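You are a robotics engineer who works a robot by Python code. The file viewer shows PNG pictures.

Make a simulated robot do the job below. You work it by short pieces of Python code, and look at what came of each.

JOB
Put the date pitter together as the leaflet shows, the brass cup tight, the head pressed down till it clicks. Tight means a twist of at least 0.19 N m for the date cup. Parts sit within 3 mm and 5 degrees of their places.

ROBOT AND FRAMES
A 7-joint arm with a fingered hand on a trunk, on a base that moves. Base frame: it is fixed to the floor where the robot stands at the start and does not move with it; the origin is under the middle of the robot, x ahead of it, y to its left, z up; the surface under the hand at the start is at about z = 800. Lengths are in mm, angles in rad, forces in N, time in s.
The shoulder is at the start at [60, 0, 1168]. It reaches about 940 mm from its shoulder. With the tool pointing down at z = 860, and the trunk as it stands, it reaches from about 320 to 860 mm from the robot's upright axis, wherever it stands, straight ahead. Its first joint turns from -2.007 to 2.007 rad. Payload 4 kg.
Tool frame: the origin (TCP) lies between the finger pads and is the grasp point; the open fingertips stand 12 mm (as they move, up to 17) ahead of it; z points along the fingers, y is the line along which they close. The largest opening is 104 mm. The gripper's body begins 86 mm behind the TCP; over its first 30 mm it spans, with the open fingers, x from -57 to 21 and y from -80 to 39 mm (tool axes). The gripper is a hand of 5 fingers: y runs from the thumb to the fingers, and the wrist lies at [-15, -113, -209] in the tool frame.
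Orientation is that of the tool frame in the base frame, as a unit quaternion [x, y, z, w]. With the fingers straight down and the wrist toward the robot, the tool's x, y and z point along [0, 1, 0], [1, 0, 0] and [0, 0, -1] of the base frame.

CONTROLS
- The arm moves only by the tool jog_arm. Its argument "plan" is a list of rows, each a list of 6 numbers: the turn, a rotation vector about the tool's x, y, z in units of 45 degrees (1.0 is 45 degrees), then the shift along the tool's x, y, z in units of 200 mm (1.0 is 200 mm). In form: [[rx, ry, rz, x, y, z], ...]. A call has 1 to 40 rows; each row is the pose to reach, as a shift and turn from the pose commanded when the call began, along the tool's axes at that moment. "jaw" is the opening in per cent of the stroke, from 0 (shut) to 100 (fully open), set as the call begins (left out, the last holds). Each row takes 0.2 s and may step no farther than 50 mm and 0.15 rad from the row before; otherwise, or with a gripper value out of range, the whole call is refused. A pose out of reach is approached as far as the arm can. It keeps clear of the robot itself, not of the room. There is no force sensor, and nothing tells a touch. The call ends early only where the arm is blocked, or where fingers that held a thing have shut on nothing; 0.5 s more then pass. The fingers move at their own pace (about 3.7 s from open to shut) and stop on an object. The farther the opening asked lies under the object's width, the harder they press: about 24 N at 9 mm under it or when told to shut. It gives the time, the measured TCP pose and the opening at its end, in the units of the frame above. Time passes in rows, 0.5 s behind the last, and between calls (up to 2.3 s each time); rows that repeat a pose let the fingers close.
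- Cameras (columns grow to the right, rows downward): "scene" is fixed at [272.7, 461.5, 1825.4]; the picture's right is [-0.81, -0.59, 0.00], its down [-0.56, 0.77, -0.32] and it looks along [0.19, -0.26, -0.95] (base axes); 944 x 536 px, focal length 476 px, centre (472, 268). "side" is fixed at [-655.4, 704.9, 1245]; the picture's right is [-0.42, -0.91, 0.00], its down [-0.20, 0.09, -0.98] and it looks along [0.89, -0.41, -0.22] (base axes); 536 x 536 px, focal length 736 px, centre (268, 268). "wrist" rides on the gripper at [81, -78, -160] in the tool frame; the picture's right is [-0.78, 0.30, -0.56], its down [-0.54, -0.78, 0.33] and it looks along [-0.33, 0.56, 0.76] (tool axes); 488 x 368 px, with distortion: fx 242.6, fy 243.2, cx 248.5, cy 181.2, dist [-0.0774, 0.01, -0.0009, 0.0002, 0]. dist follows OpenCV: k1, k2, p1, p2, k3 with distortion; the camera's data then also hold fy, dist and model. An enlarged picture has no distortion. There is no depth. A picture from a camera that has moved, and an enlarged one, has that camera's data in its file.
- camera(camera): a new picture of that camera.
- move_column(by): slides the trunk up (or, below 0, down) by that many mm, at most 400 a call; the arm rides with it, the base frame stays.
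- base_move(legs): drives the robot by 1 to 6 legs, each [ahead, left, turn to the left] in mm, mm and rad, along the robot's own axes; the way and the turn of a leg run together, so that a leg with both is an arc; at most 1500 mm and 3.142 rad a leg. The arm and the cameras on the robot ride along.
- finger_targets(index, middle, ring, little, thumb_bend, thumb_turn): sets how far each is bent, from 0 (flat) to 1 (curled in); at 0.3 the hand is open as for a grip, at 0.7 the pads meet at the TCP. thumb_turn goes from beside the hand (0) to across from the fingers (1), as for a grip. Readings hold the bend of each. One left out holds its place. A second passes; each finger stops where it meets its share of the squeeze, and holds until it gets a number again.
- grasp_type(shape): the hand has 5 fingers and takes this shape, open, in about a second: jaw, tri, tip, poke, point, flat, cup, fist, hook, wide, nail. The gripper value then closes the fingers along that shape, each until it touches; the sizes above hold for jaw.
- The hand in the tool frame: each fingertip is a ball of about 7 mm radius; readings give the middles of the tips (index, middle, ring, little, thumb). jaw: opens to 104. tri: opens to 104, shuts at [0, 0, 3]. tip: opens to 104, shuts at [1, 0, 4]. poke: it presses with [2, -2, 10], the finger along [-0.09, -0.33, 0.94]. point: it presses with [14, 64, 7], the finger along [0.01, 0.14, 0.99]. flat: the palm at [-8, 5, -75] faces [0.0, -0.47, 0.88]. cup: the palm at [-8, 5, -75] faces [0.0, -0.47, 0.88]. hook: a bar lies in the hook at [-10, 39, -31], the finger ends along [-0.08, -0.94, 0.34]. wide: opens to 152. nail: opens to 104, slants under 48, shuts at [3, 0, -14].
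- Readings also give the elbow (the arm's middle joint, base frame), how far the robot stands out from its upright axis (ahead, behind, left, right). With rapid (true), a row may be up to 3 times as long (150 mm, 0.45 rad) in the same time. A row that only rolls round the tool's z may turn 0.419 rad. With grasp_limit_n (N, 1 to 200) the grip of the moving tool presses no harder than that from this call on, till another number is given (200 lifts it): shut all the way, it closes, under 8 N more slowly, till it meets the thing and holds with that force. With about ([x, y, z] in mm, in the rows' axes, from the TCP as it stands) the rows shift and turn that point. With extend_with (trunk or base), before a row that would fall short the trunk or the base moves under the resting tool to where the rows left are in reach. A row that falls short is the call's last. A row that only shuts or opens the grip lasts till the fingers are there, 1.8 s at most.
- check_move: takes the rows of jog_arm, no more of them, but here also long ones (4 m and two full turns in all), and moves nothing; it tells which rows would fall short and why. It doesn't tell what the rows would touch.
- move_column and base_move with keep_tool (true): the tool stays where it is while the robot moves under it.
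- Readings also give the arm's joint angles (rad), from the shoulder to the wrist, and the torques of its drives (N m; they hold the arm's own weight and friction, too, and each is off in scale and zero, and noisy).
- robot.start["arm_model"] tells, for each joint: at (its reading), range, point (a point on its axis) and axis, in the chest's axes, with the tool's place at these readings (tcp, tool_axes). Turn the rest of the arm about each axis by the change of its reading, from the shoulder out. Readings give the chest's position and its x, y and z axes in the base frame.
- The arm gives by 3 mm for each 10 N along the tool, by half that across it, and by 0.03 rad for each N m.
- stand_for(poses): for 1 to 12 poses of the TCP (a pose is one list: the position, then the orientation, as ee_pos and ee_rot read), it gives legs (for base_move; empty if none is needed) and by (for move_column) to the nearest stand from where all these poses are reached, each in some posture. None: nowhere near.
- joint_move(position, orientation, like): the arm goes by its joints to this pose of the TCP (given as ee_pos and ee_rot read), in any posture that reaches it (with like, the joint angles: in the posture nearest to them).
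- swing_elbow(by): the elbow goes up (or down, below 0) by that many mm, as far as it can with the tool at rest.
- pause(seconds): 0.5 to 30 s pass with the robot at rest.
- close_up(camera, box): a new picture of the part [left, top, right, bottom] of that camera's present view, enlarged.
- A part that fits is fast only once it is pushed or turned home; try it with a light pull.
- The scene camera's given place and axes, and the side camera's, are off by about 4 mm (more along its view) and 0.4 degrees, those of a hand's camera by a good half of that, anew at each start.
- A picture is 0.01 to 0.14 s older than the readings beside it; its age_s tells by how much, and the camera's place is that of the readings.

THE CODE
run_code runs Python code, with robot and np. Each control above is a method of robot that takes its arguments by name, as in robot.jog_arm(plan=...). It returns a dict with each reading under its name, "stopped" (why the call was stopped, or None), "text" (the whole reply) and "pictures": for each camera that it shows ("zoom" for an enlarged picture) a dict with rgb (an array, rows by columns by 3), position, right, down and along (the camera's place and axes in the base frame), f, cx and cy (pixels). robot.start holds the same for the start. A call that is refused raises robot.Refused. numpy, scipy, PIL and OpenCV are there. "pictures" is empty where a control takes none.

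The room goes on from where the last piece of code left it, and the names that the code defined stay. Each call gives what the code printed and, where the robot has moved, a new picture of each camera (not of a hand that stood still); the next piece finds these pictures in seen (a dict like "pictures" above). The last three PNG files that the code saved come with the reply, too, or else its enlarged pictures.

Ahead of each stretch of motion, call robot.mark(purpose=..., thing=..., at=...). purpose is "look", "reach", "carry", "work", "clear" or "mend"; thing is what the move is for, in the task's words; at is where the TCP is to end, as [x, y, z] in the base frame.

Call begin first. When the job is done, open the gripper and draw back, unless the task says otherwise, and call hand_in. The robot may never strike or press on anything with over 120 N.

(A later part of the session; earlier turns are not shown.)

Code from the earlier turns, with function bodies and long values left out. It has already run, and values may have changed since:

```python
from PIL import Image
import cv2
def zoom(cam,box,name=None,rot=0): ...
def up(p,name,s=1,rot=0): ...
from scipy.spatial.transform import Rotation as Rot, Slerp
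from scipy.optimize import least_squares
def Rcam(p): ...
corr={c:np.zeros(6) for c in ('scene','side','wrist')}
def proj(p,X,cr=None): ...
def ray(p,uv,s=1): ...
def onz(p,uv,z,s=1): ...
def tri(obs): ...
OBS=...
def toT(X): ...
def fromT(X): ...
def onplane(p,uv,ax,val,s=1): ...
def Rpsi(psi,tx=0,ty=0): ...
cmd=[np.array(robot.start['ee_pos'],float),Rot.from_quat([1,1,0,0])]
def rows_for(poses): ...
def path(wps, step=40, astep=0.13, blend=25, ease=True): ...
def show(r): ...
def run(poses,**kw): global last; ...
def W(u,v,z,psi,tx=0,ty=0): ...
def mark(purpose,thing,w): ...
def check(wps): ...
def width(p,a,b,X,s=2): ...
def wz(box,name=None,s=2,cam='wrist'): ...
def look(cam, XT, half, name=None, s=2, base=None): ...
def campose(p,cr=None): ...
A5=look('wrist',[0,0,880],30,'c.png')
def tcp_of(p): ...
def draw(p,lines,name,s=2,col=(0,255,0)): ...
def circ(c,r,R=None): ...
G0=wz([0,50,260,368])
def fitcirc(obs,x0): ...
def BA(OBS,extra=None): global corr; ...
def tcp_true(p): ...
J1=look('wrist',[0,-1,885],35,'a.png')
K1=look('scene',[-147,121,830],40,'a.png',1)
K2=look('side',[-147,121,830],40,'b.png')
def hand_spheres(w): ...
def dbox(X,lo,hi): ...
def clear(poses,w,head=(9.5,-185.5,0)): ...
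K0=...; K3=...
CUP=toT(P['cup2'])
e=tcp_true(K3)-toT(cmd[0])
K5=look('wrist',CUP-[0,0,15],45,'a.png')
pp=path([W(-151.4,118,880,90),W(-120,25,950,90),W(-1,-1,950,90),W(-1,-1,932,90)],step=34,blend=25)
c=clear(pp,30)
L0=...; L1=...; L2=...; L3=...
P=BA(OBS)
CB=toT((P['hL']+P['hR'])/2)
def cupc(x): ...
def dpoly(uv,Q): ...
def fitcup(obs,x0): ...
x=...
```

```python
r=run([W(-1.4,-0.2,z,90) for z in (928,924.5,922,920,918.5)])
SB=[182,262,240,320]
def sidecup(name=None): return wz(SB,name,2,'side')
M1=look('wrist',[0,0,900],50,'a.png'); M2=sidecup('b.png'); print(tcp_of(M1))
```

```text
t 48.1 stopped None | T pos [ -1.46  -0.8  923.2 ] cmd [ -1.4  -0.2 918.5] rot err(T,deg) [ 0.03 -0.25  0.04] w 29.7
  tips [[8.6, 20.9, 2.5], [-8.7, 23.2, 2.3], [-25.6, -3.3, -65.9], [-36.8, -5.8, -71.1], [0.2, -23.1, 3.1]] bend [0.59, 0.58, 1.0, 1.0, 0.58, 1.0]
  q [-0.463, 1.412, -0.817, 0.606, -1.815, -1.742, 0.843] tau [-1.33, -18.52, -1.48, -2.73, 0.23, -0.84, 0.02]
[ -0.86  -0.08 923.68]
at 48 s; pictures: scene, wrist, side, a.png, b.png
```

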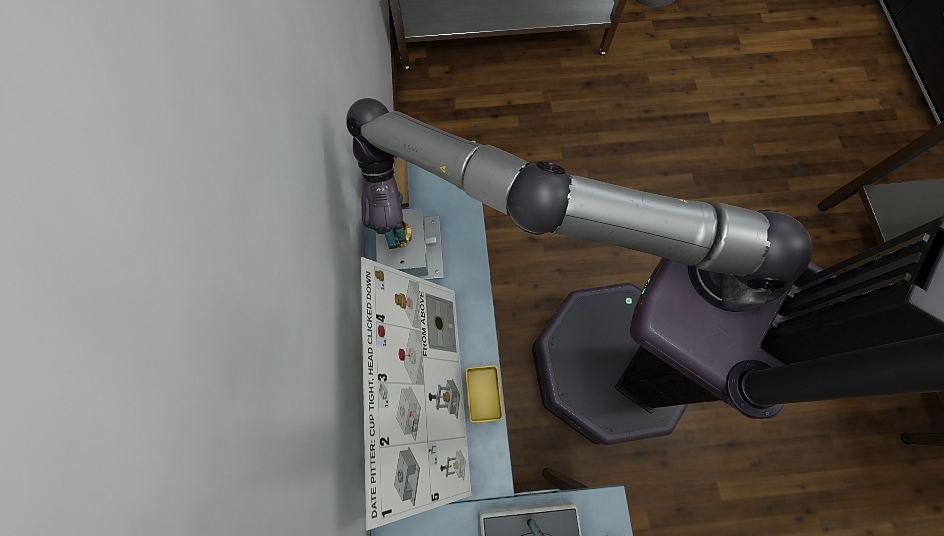

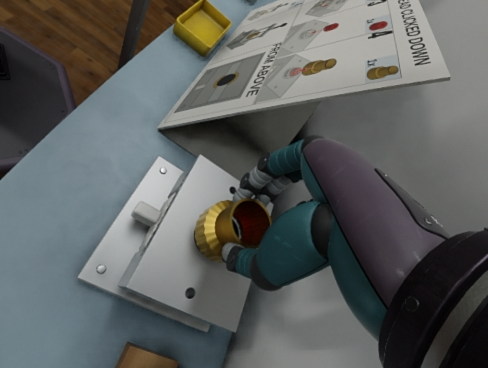

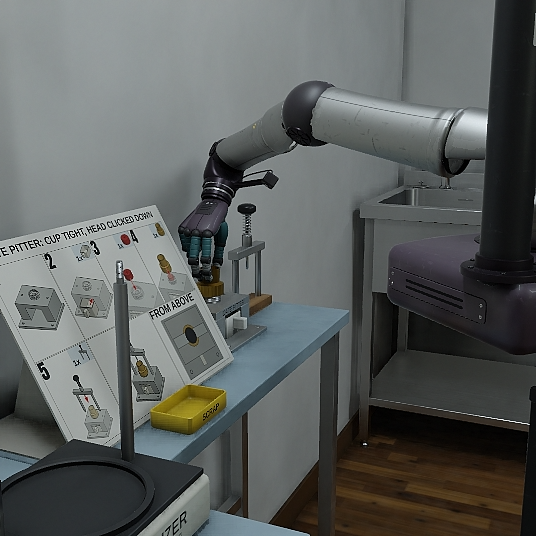

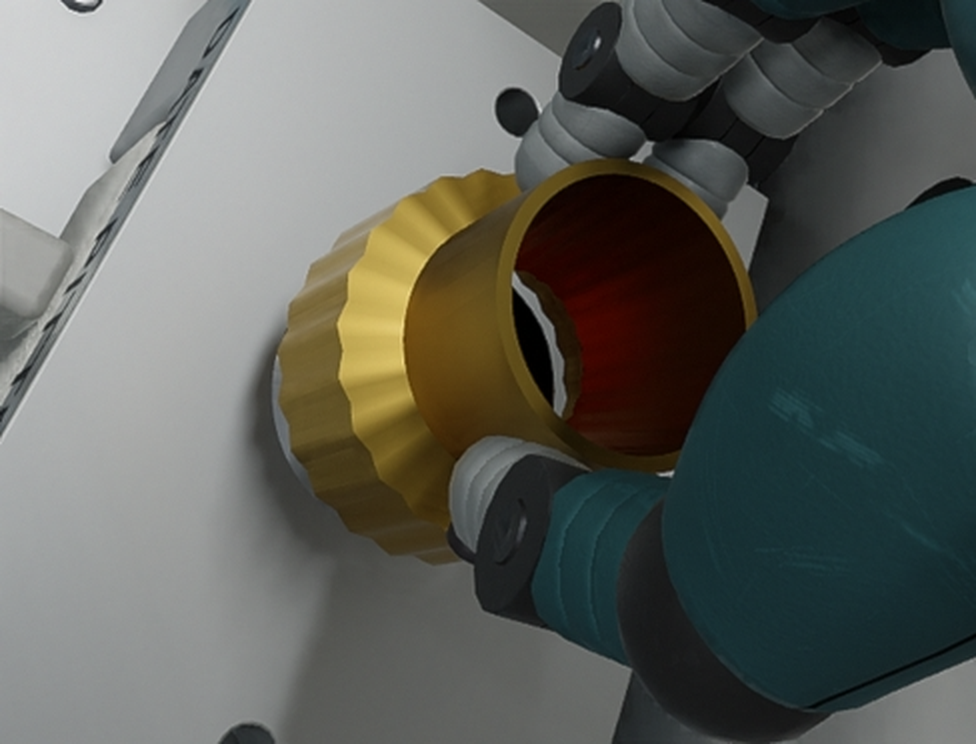

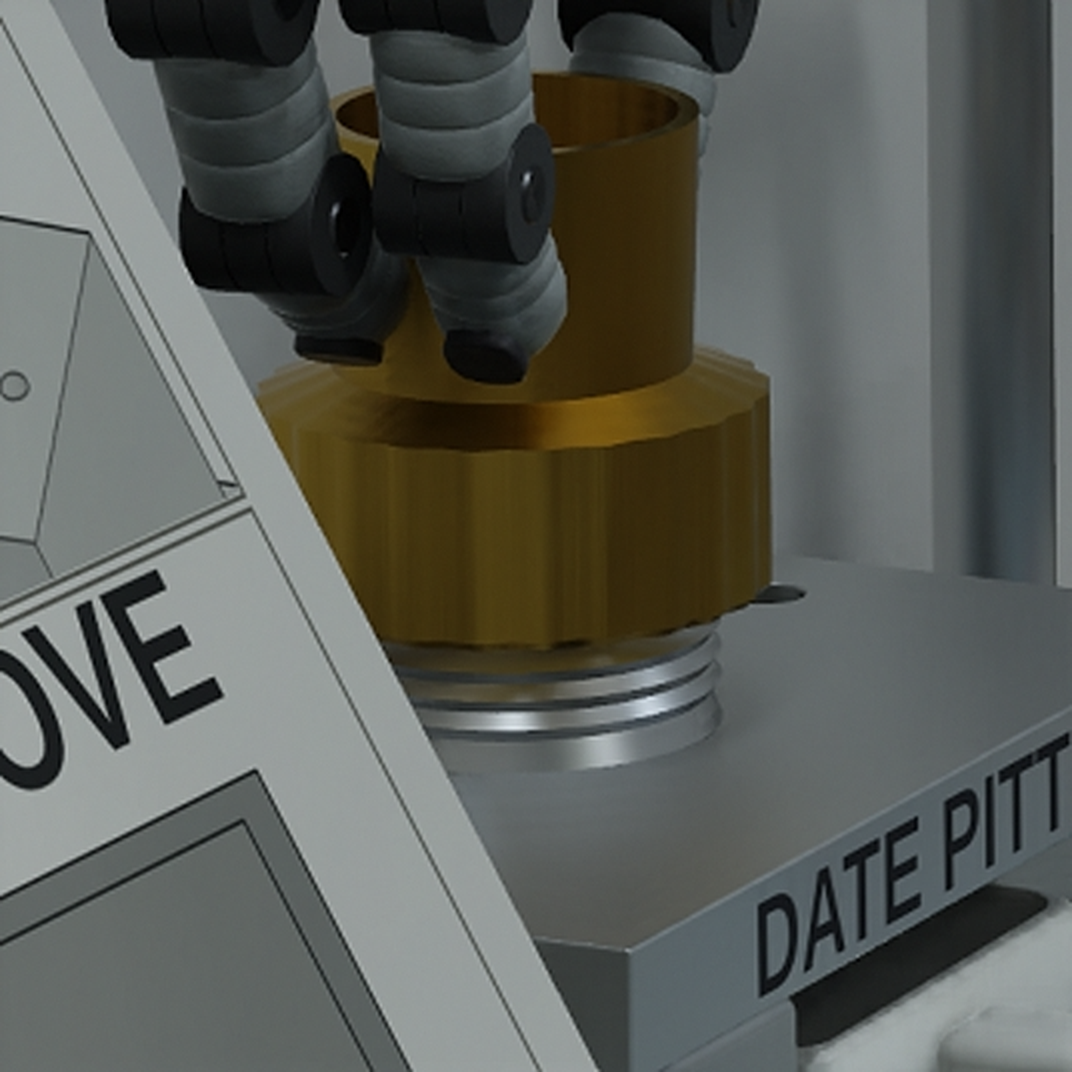

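```python
M0=wz([40,80,330,368],'c.png'); M0['view']=M1['view']='v13'
M3=look('scene',[0,0,900],40,'b.png',1)
```

```text
at 48 s; pictures: c.png, b.png
```

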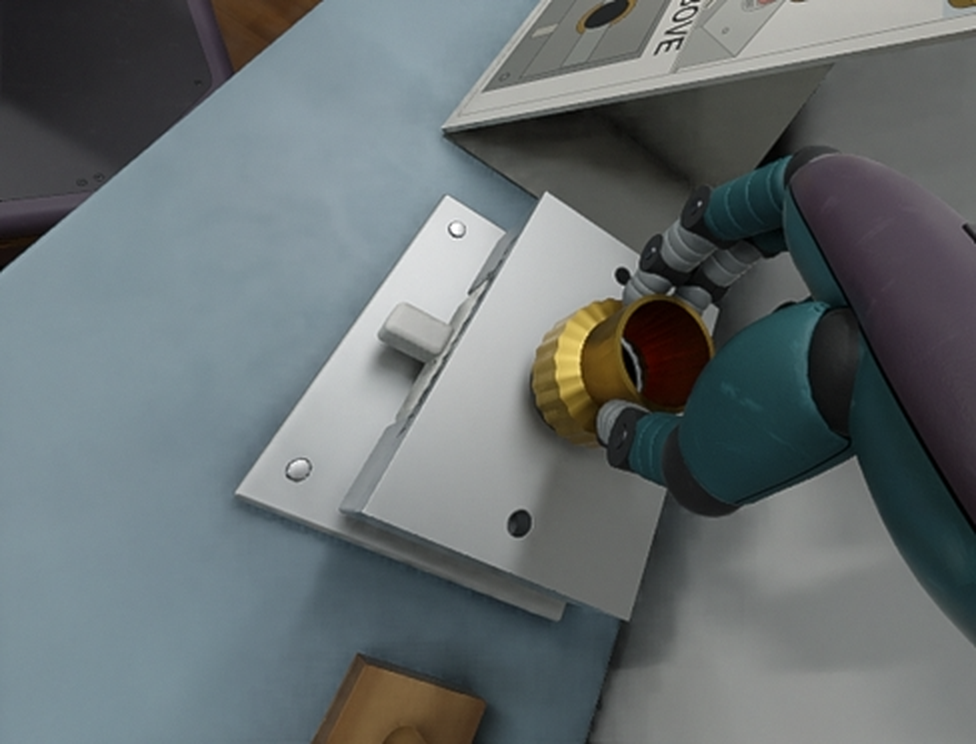

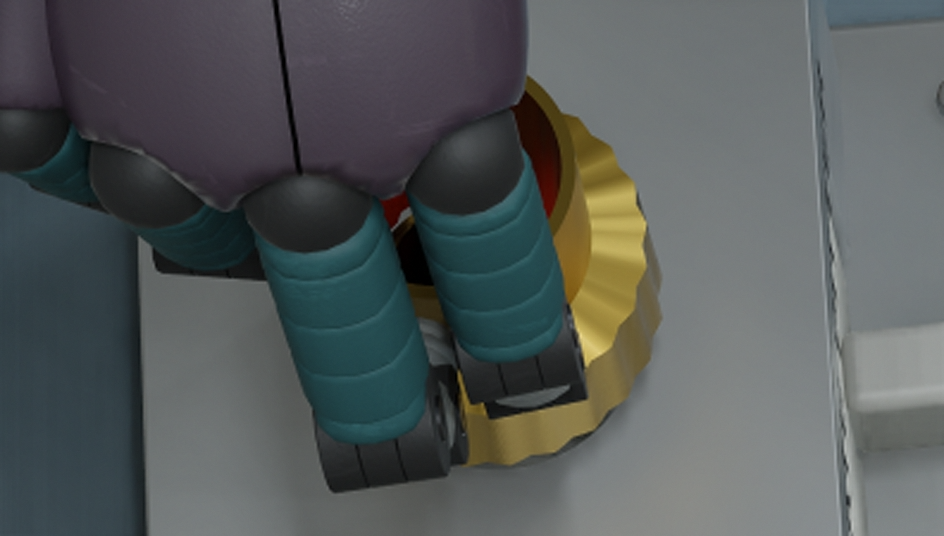

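```python
def pnp(view,obs):
    def f(x):
        corr[view]=x; r=[]
        for p,s,D in obs:
            for n,uv in D.items(): r+=list((proj(p,P[n])-np.array(uv)/s)/0.5)
        return r+list(x[:3]/0.0015)+list(x[3:]/1.0)
    s=least_squares(f,np.zeros(6),x_scale=[.002]*3+[1]*3); corr[view]=s.x; print('pnp',np.degrees(s.x[:3]),s.x[3:],np.abs(s.fun).max())
pnp('v13',[(M0,2,{'FR':(363,513),'FL':(547,191),'BR':(629,620),'hR':(519.5,523),'bR':(298.5,469),'bL':(457.5,228.5)})])
print(tcp_true(M0))
x=fitcup([(M1,2,{'to':[(497,283),(610,159),(756,310),(635,471)],'ti':[(512,288),(613,175),(745,312),(640,455)],'nb':[(404,335),(430,420)],'rt':[(340,355),(378,226),(396,492)],'b':[(279,378),(349,527),(310,270)]}),
 (M2,2,{'to':[(699,110),(560,73),(570,152)],'ti':[(678,109),(337,115)],'nb':[(520,405)],'b':[(520,648),(773,580)],'rt':[(770,383),(259,395),(520,450)]})],np.array([0,0,885,0,0.]))
print(x[:3],x[:3]-CB,np.degrees(x[3:]))
print('boss',fitcirc([(A5,[(242,302),(440,167),(759,398),(560,535)],2),(G0,[(191,375),(306,275),(416,368),(300,470)],2),(J1,[(288,370),(450,178),(340,512)],2)],[0,0,880,17]))
```

```text
pnp [ 0.   -0.02  0.02] [ 0.14 -1.34 -0.83] 1.3396468373451322
[ -1.64  -1.18 922.84]
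[ 0.9 -0.7 -0.8 -0.8  0.7 -1.1 -0.4 -0.2  0.1 -2.1 -0.4 -0.5 -0.7 -0.3 -0.1 -0.7 -0.3  0.1 -0.4 -0.8 -0.1  0.4  0.5  0.2  0.5 -1.1 -2.2]
[ -0.14  -0.29 884.32] [ 0.07  0.01 14.6 ] [0.16 0.02]
boss (array([ -0.29,  -0.15, 884.03,  19.5 ]), np.float64(0.1672339922062953))
at 48 s; pictures: none, as the robot has not moved
```

```python
AX=np.array([-0.1,-0.2]); OFF=np.array([-1.2,0.5,0])
def SW(psi,z):
    R=Rpsi(psi); return (fromT([AX[0],AX[1],z])-R.apply(OFF),R)
def stroke(a0,a1,z0,z1,st=11):
    n=1
    while True:
        w=np.array([min(1,(i+1)/2.5,(n-i)/2.5) for i in range(n)])
        if w.sum()*st>=abs(a1-a0): break
        n+=1
    t=np.cumsum(w)/w.sum()
    return [SW(a0+(a1-a0)*k,z0+(z1-z0)*k) for k in t]
mark('work','brass cup',SW(-40,919))
r=run(stroke(90,-40,919,918.5,10))
N1=wz([175,175,295,280],'a.png'); N2=sidecup('b.png'); N3=look('scene',[0,0,900],40,'c.png',1); print(tcp_of(N1))
```

```text
t 51.6 stopped None | T pos [  0.15   0.58 922.4 ] cmd [  0.29   1.04 918.5 ] rot err(T,deg) [ 0.14 -0.33  0.19] w 29.4
  tips [[8.6, 20.9, 2.5], [-8.7, 23.2, 2.3], [-25.6, -3.3, -65.9], [-36.8, -5.8, -71.1], [0.2, -23.1, 3.1]] bend [0.59, 0.58, 1.0, 1.0, 0.58, 1.0]
  q [-1.094, 1.187, -1.021, 1.548, -1.665, -0.469, 2.616] tau [-0.64, -15.94, -4.14, -2.56, 0.14, -0.18, 0.1]
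[  0.91   0.76 922.01]
at 52 s; pictures: scene, wrist, side, a.png, b.png, c.png
```

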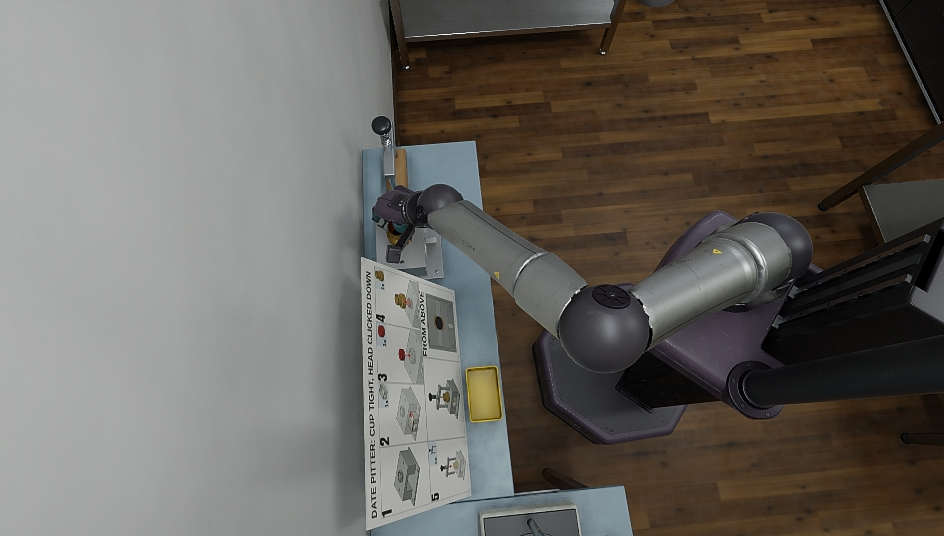

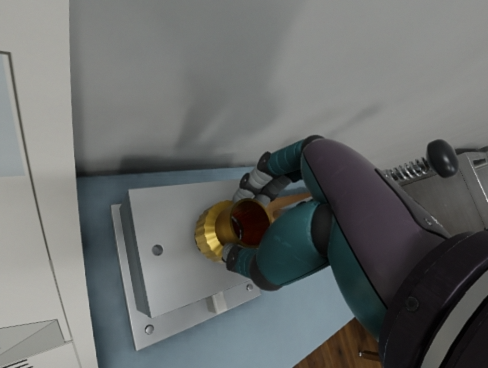

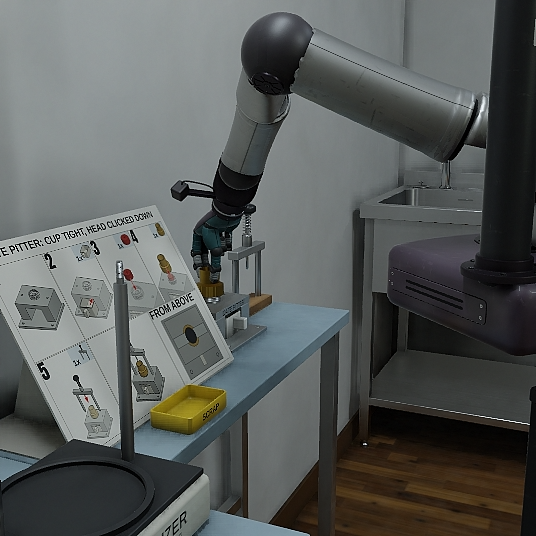

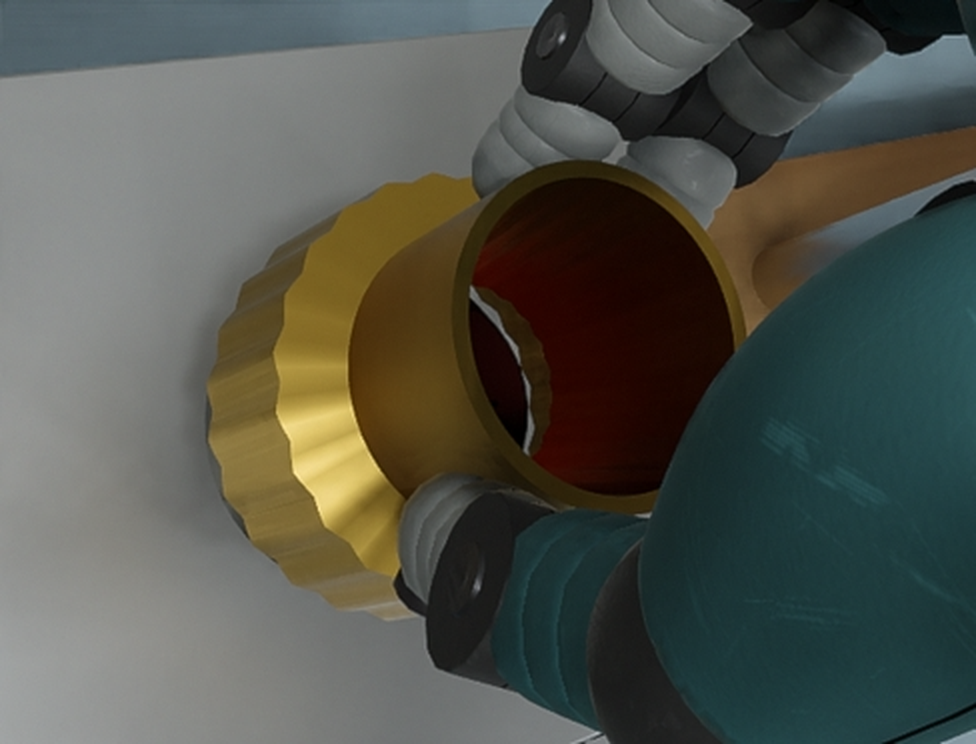

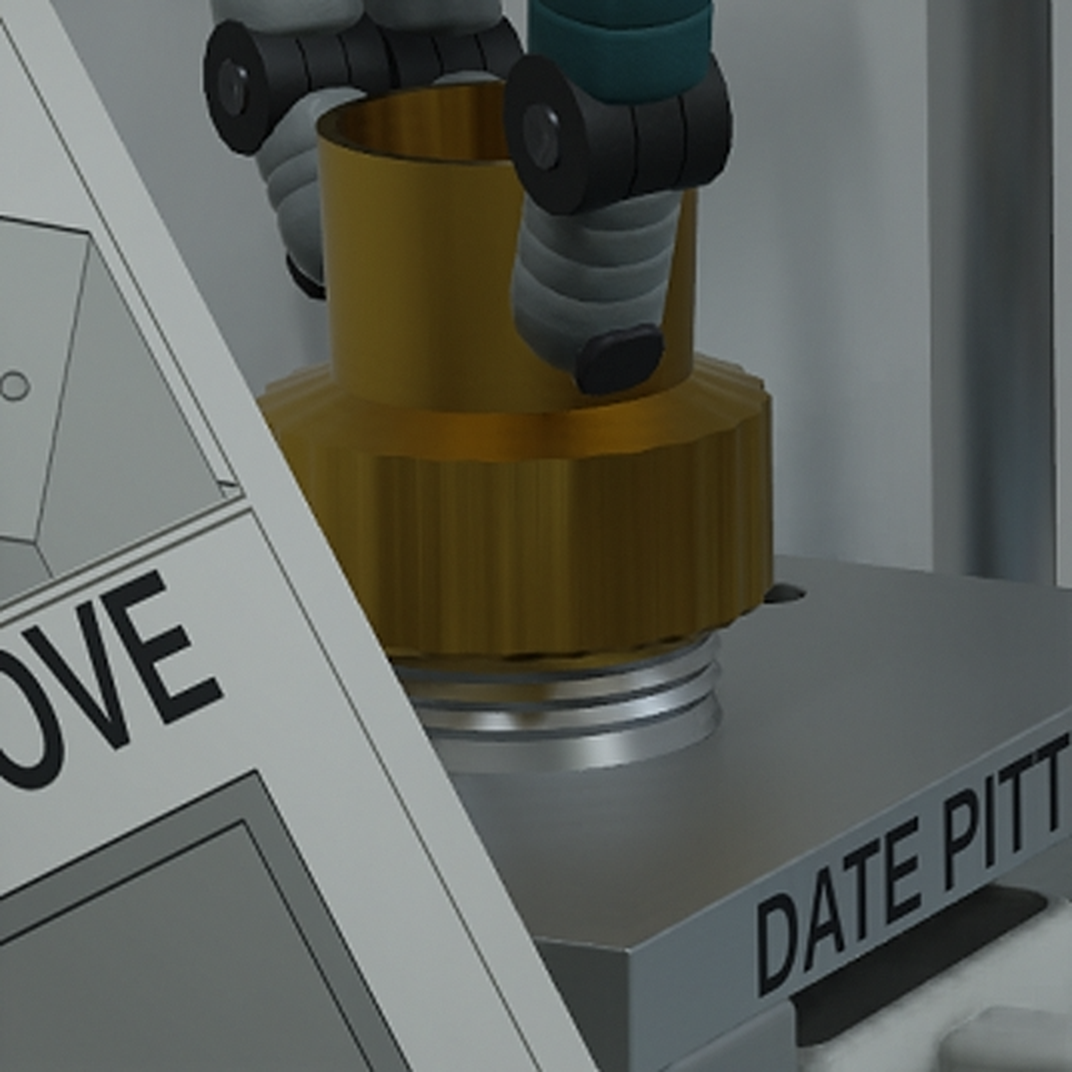

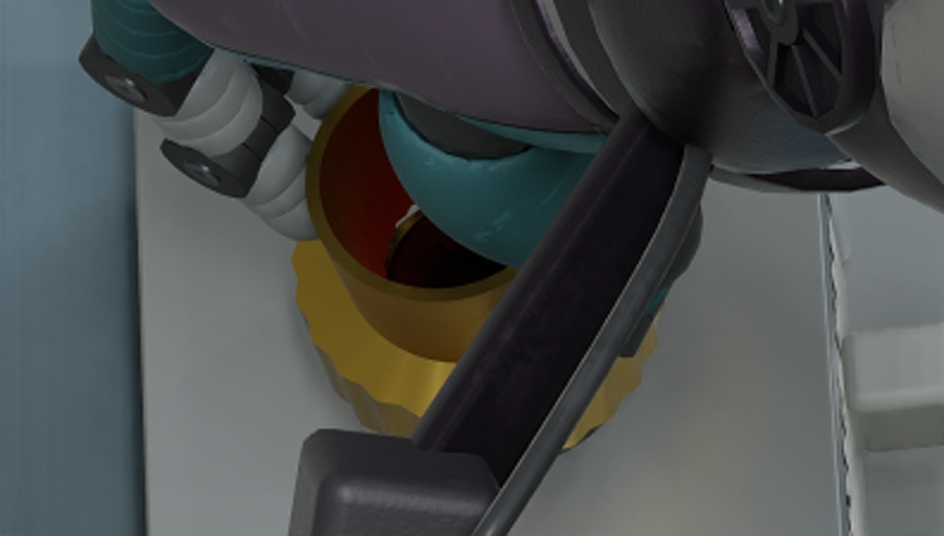

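```python
def cupdrop(p,ref):
    a=cv2.resize(ref['rgb'],None,fx=4,fy=4,interpolation=cv2.INTER_CUBIC).astype(np.float32); b=cv2.resize(p['rgb'],None,fx=4,fy=4,interpolation=cv2.INTER_CUBIC).astype(np.float32)
    T=a[250:360,680:960]; m=cv2.matchTemplate(b[200:700,660:980],T,cv2.TM_CCOEFF_NORMED); _,v,_,l=cv2.minMaxLoc(m)
    return round((l[1]-50)/2/9.42,2),(l[0]-20)/2,round(v,2)
def pair(a,b,name):
    A=Image.fromarray(a['rgb']); B=Image.fromarray(b['rgb']); h=640
    A=A.resize((A.width*h//A.height,h),Image.LANCZOS); B=B.resize((B.width*h//B.height,h),Image.LANCZOS)
    im=Image.new('RGB',(A.width+B.width,h)); im.paste(A,(0,0)); im.paste(B,(A.width,0)); im.save(name)
HIST=[(N1,N2)]
def cycle(zb,a0=90,a1=-40,cur=-40):
    z=zb+39.5
    run([tuple(cmd)]+stroke(cur,a0,toT(cmd[0])[2],z,19),jaw=47)
    r=run([tuple(cmd)]+stroke(a0,a1,z,z-(a0-a1)/120-0.8,12),jaw=16)
    a=wz([175,175,295,280]); b=sidecup(); HIST.append((a,b)); pair(a,b,'a.png')
    d=cupdrop(b,N2); print('drop since stroke 1',d); return 883.3-d[0]
zb=cycle(883.3)
```

```text
t 54.8 stopped None | T pos [ -2.17  -0.84 924.4 ] cmd [ -1.3  -0.7 922.8] rot err(T,deg) [0.04 0.11 0.15] w 49.0
  tips [[7.7, 30.7, 3.0], [-9.1, 31.1, 4.1], [-25.0, -6.6, -56.0], [-35.9, -8.4, -62.2], [0.2, -32.2, 3.1]] bend [0.52, 0.51, 0.95, 0.96, 0.5, 1.0]
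  q [-0.461, 1.4, -0.782, 0.616, -1.854, -1.735, 0.843] tau [0.64, -25.3, -1.9, -4.4, 0.76, -0.69, 0.08]
t 58.5 stopped None | T pos [  0.83   2.25 922.4 ] cmd [  0.29   1.04 920.92] rot err(T,deg) [ 0.03 -0.46 -0.3 ] w 28.1
  tips [[8.9, 21.5, 4.1], [-7.2, 23.7, 4.7], [-25.3, -4.6, -65.2], [-36.6, -5.5, -70.3], [-1.0, -23.0, 2.4]] bend [0.59, 0.58, 1.0, 1.0, 0.58, 1.0]
  q [-1.091, 1.173, -1.0, 1.55, -1.695, -0.442, 2.639] tau [2.76, -17.13, -7.42, -1.97, -0.25, 0.98, -0.02]
drop since stroke 1 (0.9, -8.0, 0.95)
at 59 s; pictures: scene, wrist, side, a.png
```

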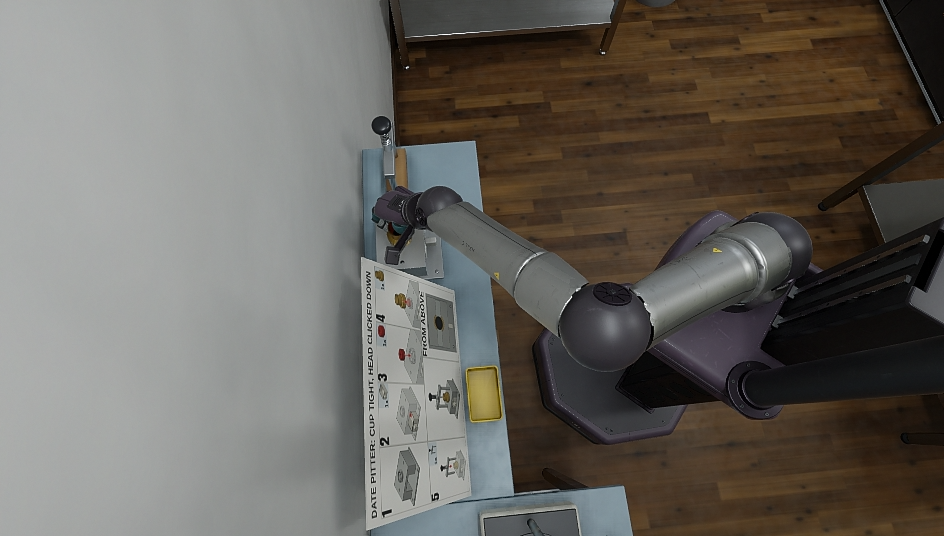

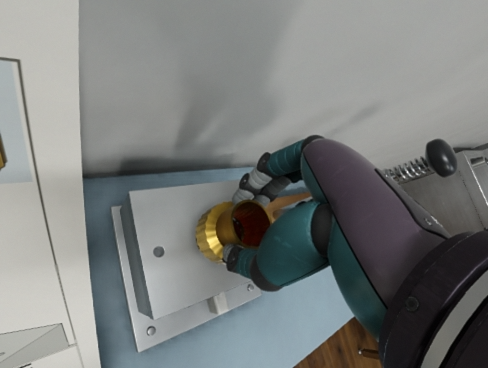

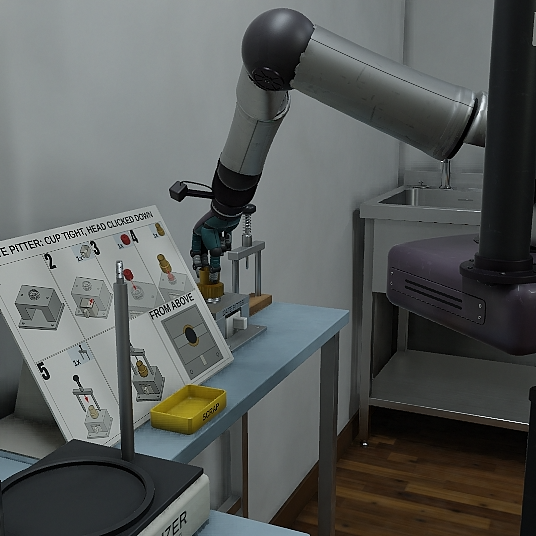

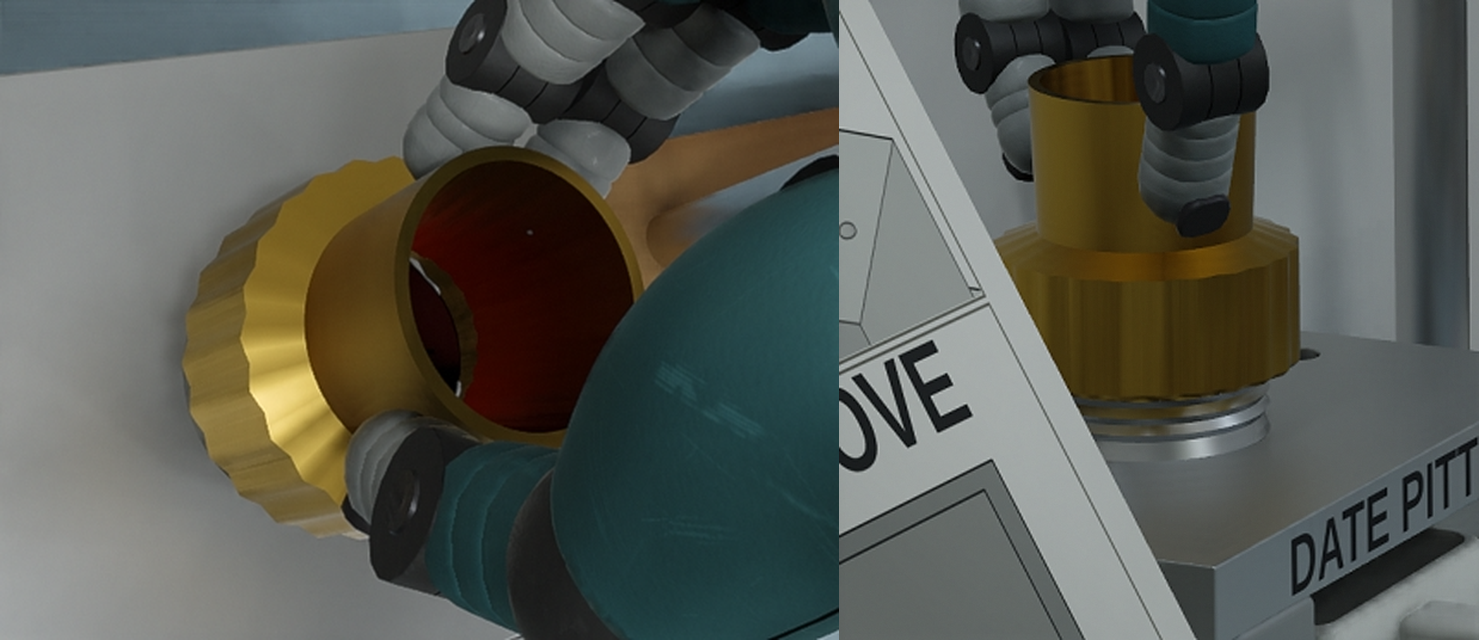

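```python
def cupdrop(p,ref):
    a=cv2.resize(ref['rgb'],None,fx=4,fy=4,interpolation=cv2.INTER_CUBIC).astype(np.float32); b=cv2.resize(p['rgb'],None,fx=4,fy=4,interpolation=cv2.INTER_CUBIC).astype(np.float32)
    T=a[295:360,800:980]; m=cv2.matchTemplate(b[245:700,800:980],T,cv2.TM_CCOEFF_NORMED); _,v,_,l=cv2.minMaxLoc(m)
    return round((l[1]-50)/2/9.42,2),round(v,2)
print(cupdrop(HIST[1][1],N2))
OFF=np.array([-0.6,0.3,0])
zb=cycle(882.3)
```

```text
(1.06, 0.9)
t 61.7 stopped None | T pos [ -1.05  -0.49 922.6 ] cmd [ -0.7  -0.5 921.8] rot err(T,deg) [0.15 0.07 0.04] w 49.7
  tips [[8.9, 31.7, 3.3], [-7.5, 32.6, 3.9], [-25.2, -6.5, -56.3], [-36.2, -8.0, -61.3], [0.5, -32.8, 3.6]] bend [0.51, 0.51, 0.95, 0.96, 0.51, 1.0]
  q [-0.447, 1.396, -0.738, 0.607, -1.89, -1.721, 0.85] tau [0.54, -24.68, -2.26, -4.5, 0.61, -0.7, 0.02]
t 65.7 stopped None | T pos [  0.48   1.09 919.9 ] cmd [  0.06   0.45 919.92] rot err(T,deg) [0.   0.   0.03] w 27.9
  tips [[9.1, 21.6, 4.4], [-8.1, 22.4, 3.4], [-24.7, -3.5, -65.0], [-37.2, -4.6, -70.3], [-0.2, -22.6, 3.1]] bend [0.59, 0.59, 1.0, 1.0, 0.58, 1.0]
  q [-1.075, 1.162, -0.977, 1.546, -1.721, -0.431, 2.641] tau [-0.25, -19.31, -6.51, -4.19, 0.41, 0.55, 0.09]
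drop since stroke 1 (2.18, 0.92)
at 66 s; pictures: scene, wrist, side, a.png
```

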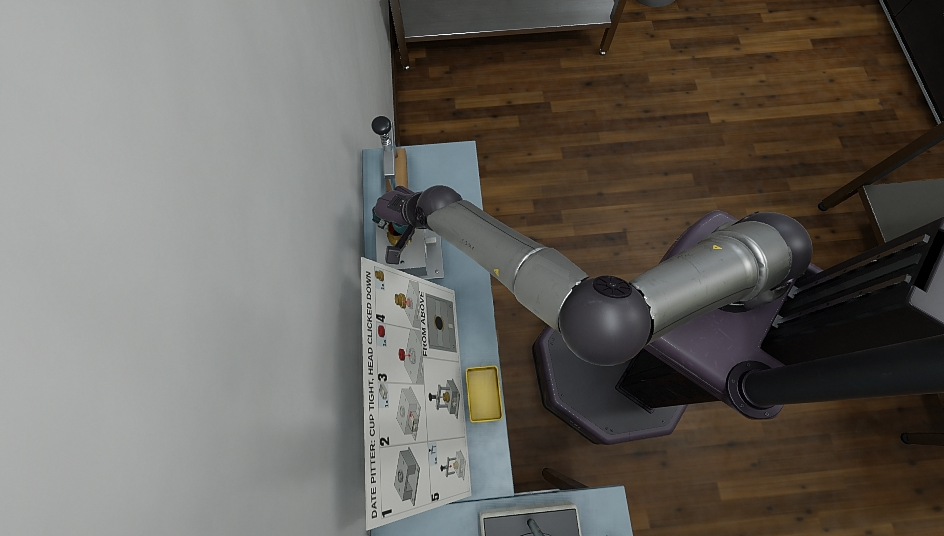

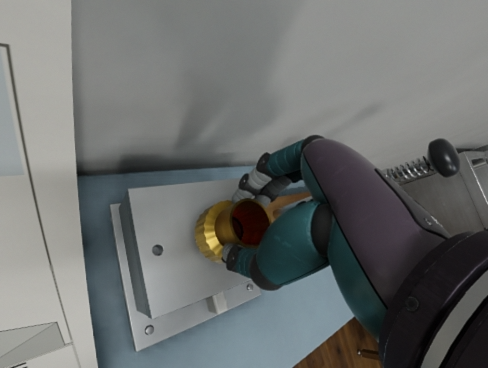

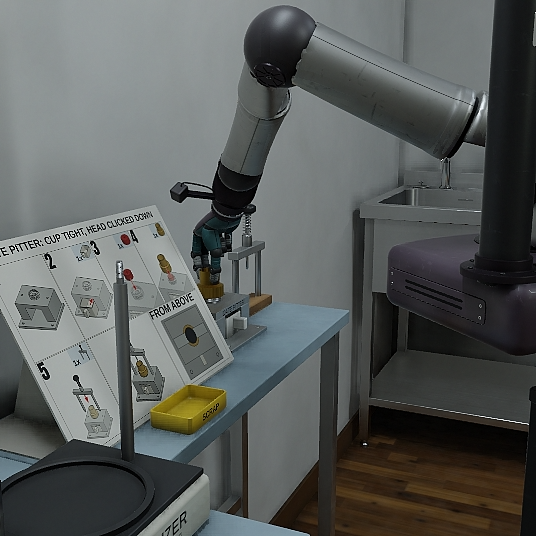

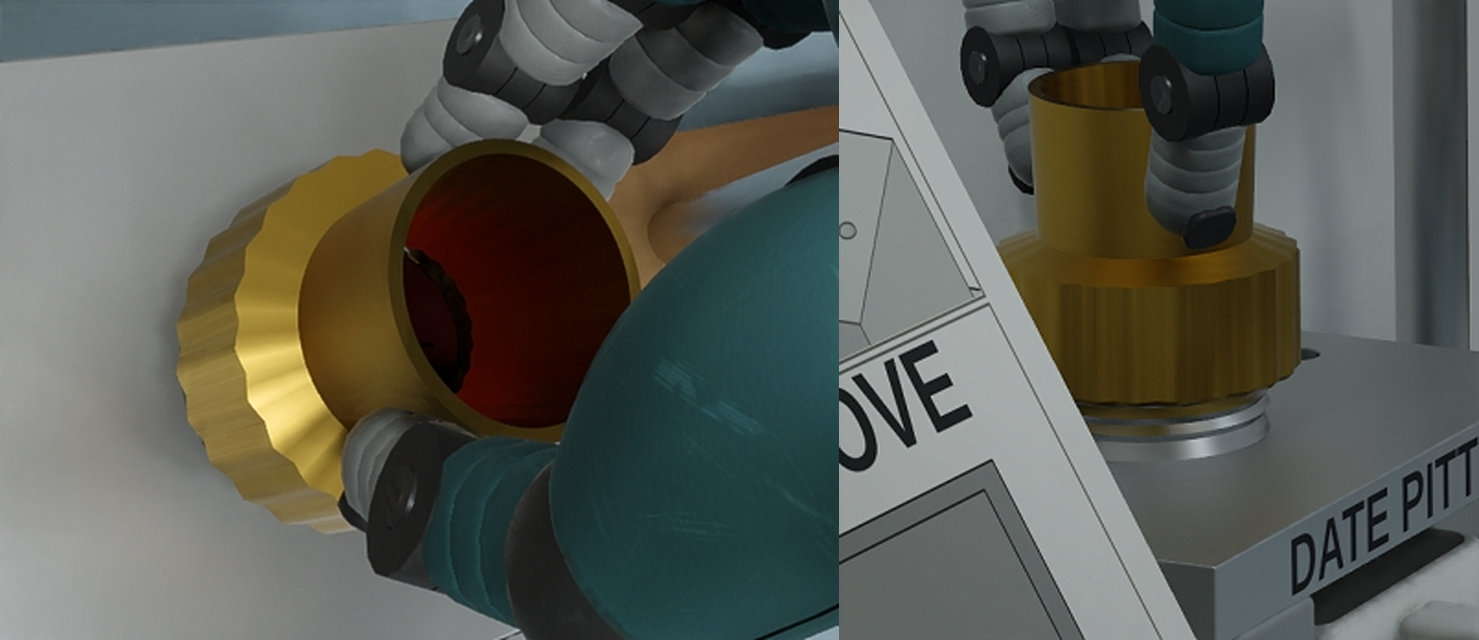

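```python
zb=cycle(zb)
```

```text
t 68.8 stopped None | T pos [ -1.58  -1.23 921.4 ] cmd [ -0.7   -0.5  920.62] rot err(T,deg) [0.   0.   0.04] w 49.1
  tips [[8.7, 32.1, 4.4], [-8.1, 30.7, 4.3], [-24.6, -7.3, -54.7], [-36.6, -7.3, -61.8], [-1.3, -33.0, 2.9]] bend [0.51, 0.51, 0.95, 0.96, 0.51, 1.0]
  q [-0.436, 1.386, -0.682, 0.613, -1.944, -1.698, 0.853] tau [0.77, -24.37, -1.7, -5.31, 0.63, -0.88, 0.07]
t 72.8 stopped None | T pos [  1.13   0.78 919.4 ] cmd [  0.06   0.45 918.74] rot err(T,deg) [ 0.03 -0.34 -0.13] w 26.2
  tips [[9.8, 19.6, 4.3], [-8.9, 21.8, 4.1], [-24.5, -4.8, -64.3], [-36.6, -6.2, -70.0], [0.0, -22.9, 2.9]] bend [0.6, 0.58, 1.0, 1.0, 0.58, 1.0]
  q [-1.063, 1.147, -0.951, 1.548, -1.73, -0.41, 2.635] tau [1.67, -18.17, -6.81, -2.68, -0.18, 0.65, 0.03]
drop since stroke 1 (3.29, 0.94)
at 73 s; pictures: scene, wrist, side, a.png
```

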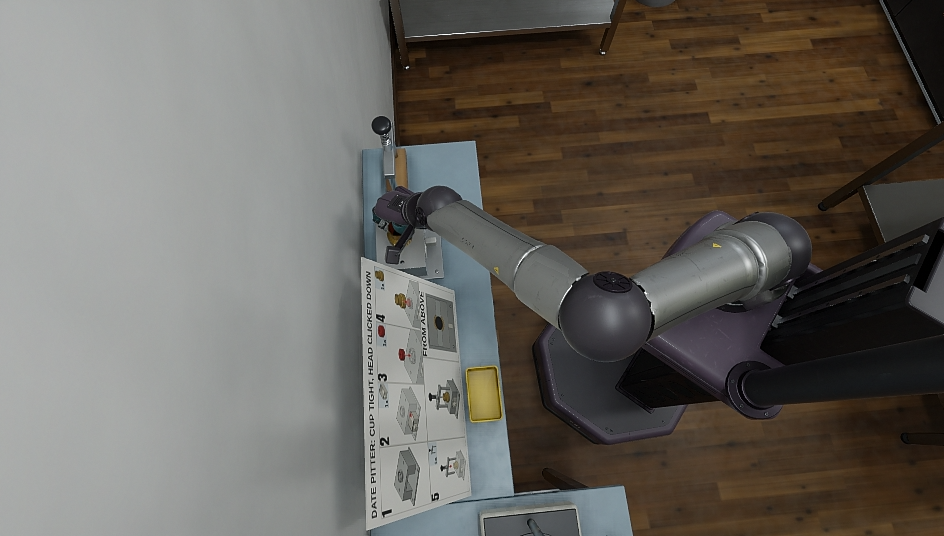

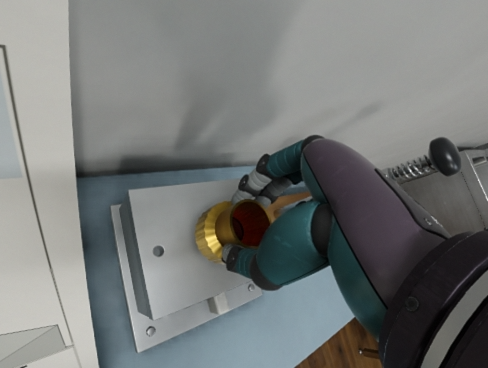

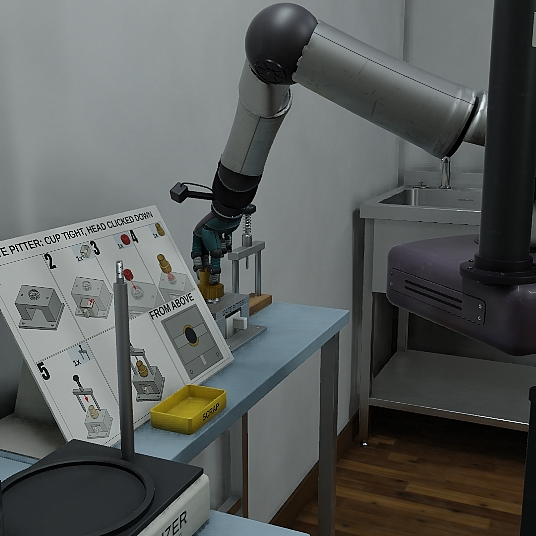

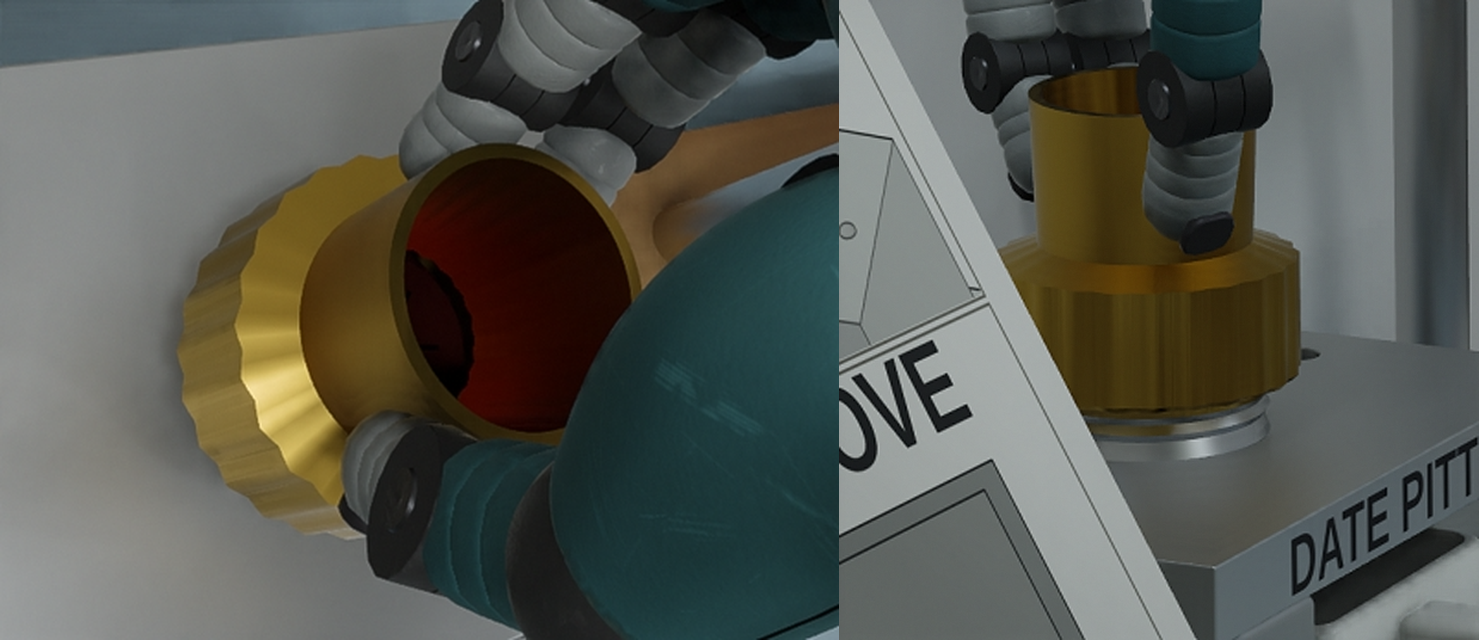

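```python
zb=cycle(zb)
```

```text
t 76.0 stopped None | T pos [ -2.21   0.92 920.3 ] cmd [ -0.7   -0.5  919.51] rot err(T,deg) [-0.3  -0.13  0.26] w 49.2
  tips [[8.4, 31.7, 4.6], [-8.8, 32.0, 4.2], [-24.4, -6.2, -55.6], [-37.0, -8.1, -60.2], [0.6, -32.2, 2.9]] bend [0.51, 0.51, 0.95, 0.96, 0.5, 1.0]
  q [-0.429, 1.375, -0.644, 0.62, -1.983, -1.684, 0.852] tau [0.48, -24.14, -2.02, -5.53, 0.59, -0.9, 0.04]
t 79.7 stopped None | T pos [  1.15   1.7  919.1 ] cmd [  0.06   0.45 917.63] rot err(T,deg) [-0.11 -0.01  0.03] w 28.1
  tips [[8.8, 21.4, 4.2], [-9.0, 22.5, 4.4], [-25.0, -5.0, -65.4], [-37.1, -5.2, -71.2], [0.9, -23.6, 2.8]] bend [0.59, 0.59, 1.0, 1.0, 0.57, 1.0]
  q [-1.049, 1.129, -0.92, 1.548, -1.77, -0.382, 2.651] tau [1.95, -18.72, -6.95, -2.84, -0.12, 0.83, 0.0]
drop since stroke 1 (4.41, 0.89)
at 80 s; pictures: scene, wrist, side, a.png
```

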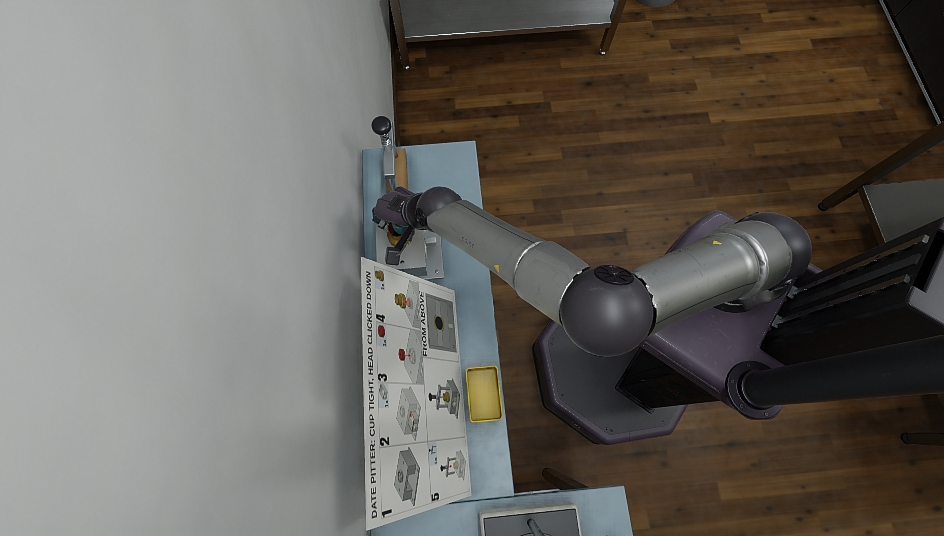

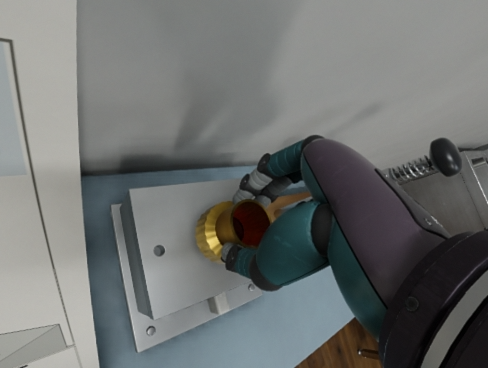

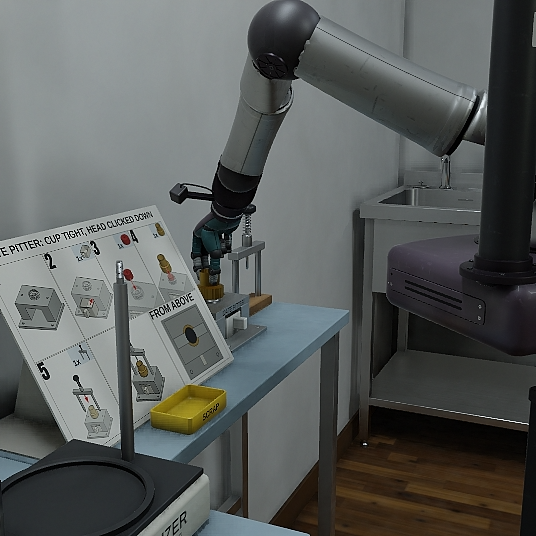

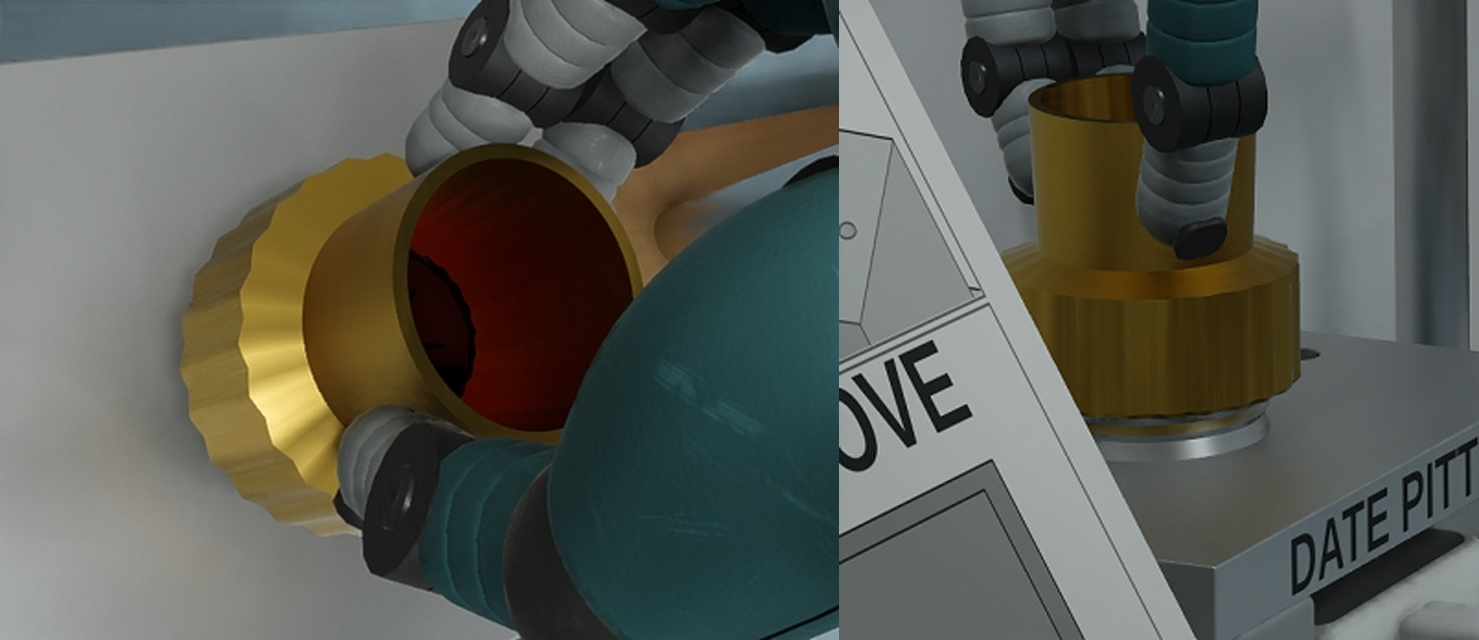

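```python
z=zb+39.5
run([tuple(cmd)]+stroke(-40,90,toT(cmd[0])[2],z,19),jaw=47)
Q0=(wz([175,175,295,280]),sidecup(),look('scene',[0,0,900],40))
r=run([tuple(cmd)]+stroke(90,30,z,z-1,12),jaw=16)
Q1=(wz([175,175,295,280]),sidecup(),look('scene',[0,0,900],40))
pair(Q0[0],Q0[1],'a.png'); pair(Q1[0],Q1[1],'b.png')
```

```text
t 82.9 stopped None | T pos [ -1.54  -0.59 918.5 ] cmd [ -0.7   -0.5  918.39] rot err(T,deg) [-0.07  0.15  0.26] w 49.0
  tips [[8.8, 31.6, 3.8], [-10.0, 32.2, 3.8], [-25.6, -7.4, -55.2], [-35.5, -8.7, -63.1], [-0.1, -32.7, 3.2]] bend [0.51, 0.51, 0.95, 0.96, 0.51, 1.0]
  q [-0.412, 1.381, -0.595, 0.599, -2.026, -1.677, 0.867] tau [1.26, -25.08, -1.94, -5.57, 0.59, -0.85, 0.11]
t 86.0 stopped None | T pos [ -0.53   0.25 917.  ] cmd [ -0.66   0.17 917.39] rot err(T,deg) [-0.07  0.09  0.04] w 27.8
  tips [[9.4, 21.4, 4.2], [-9.7, 22.0, 3.3], [-24.8, -5.5, -64.7], [-37.3, -4.3, -70.9], [0.9, -22.4, 2.8]] bend [0.59, 0.59, 1.0, 1.0, 0.57, 1.0]
  q [-0.599, 1.093, -0.63, 1.312, -1.669, -1.005, 1.271] tau [1.39, -23.92, -4.03, -6.21, 1.14, -0.41, 0.04]
at 86 s; pictures: scene, wrist, side, a.png, b.png
```

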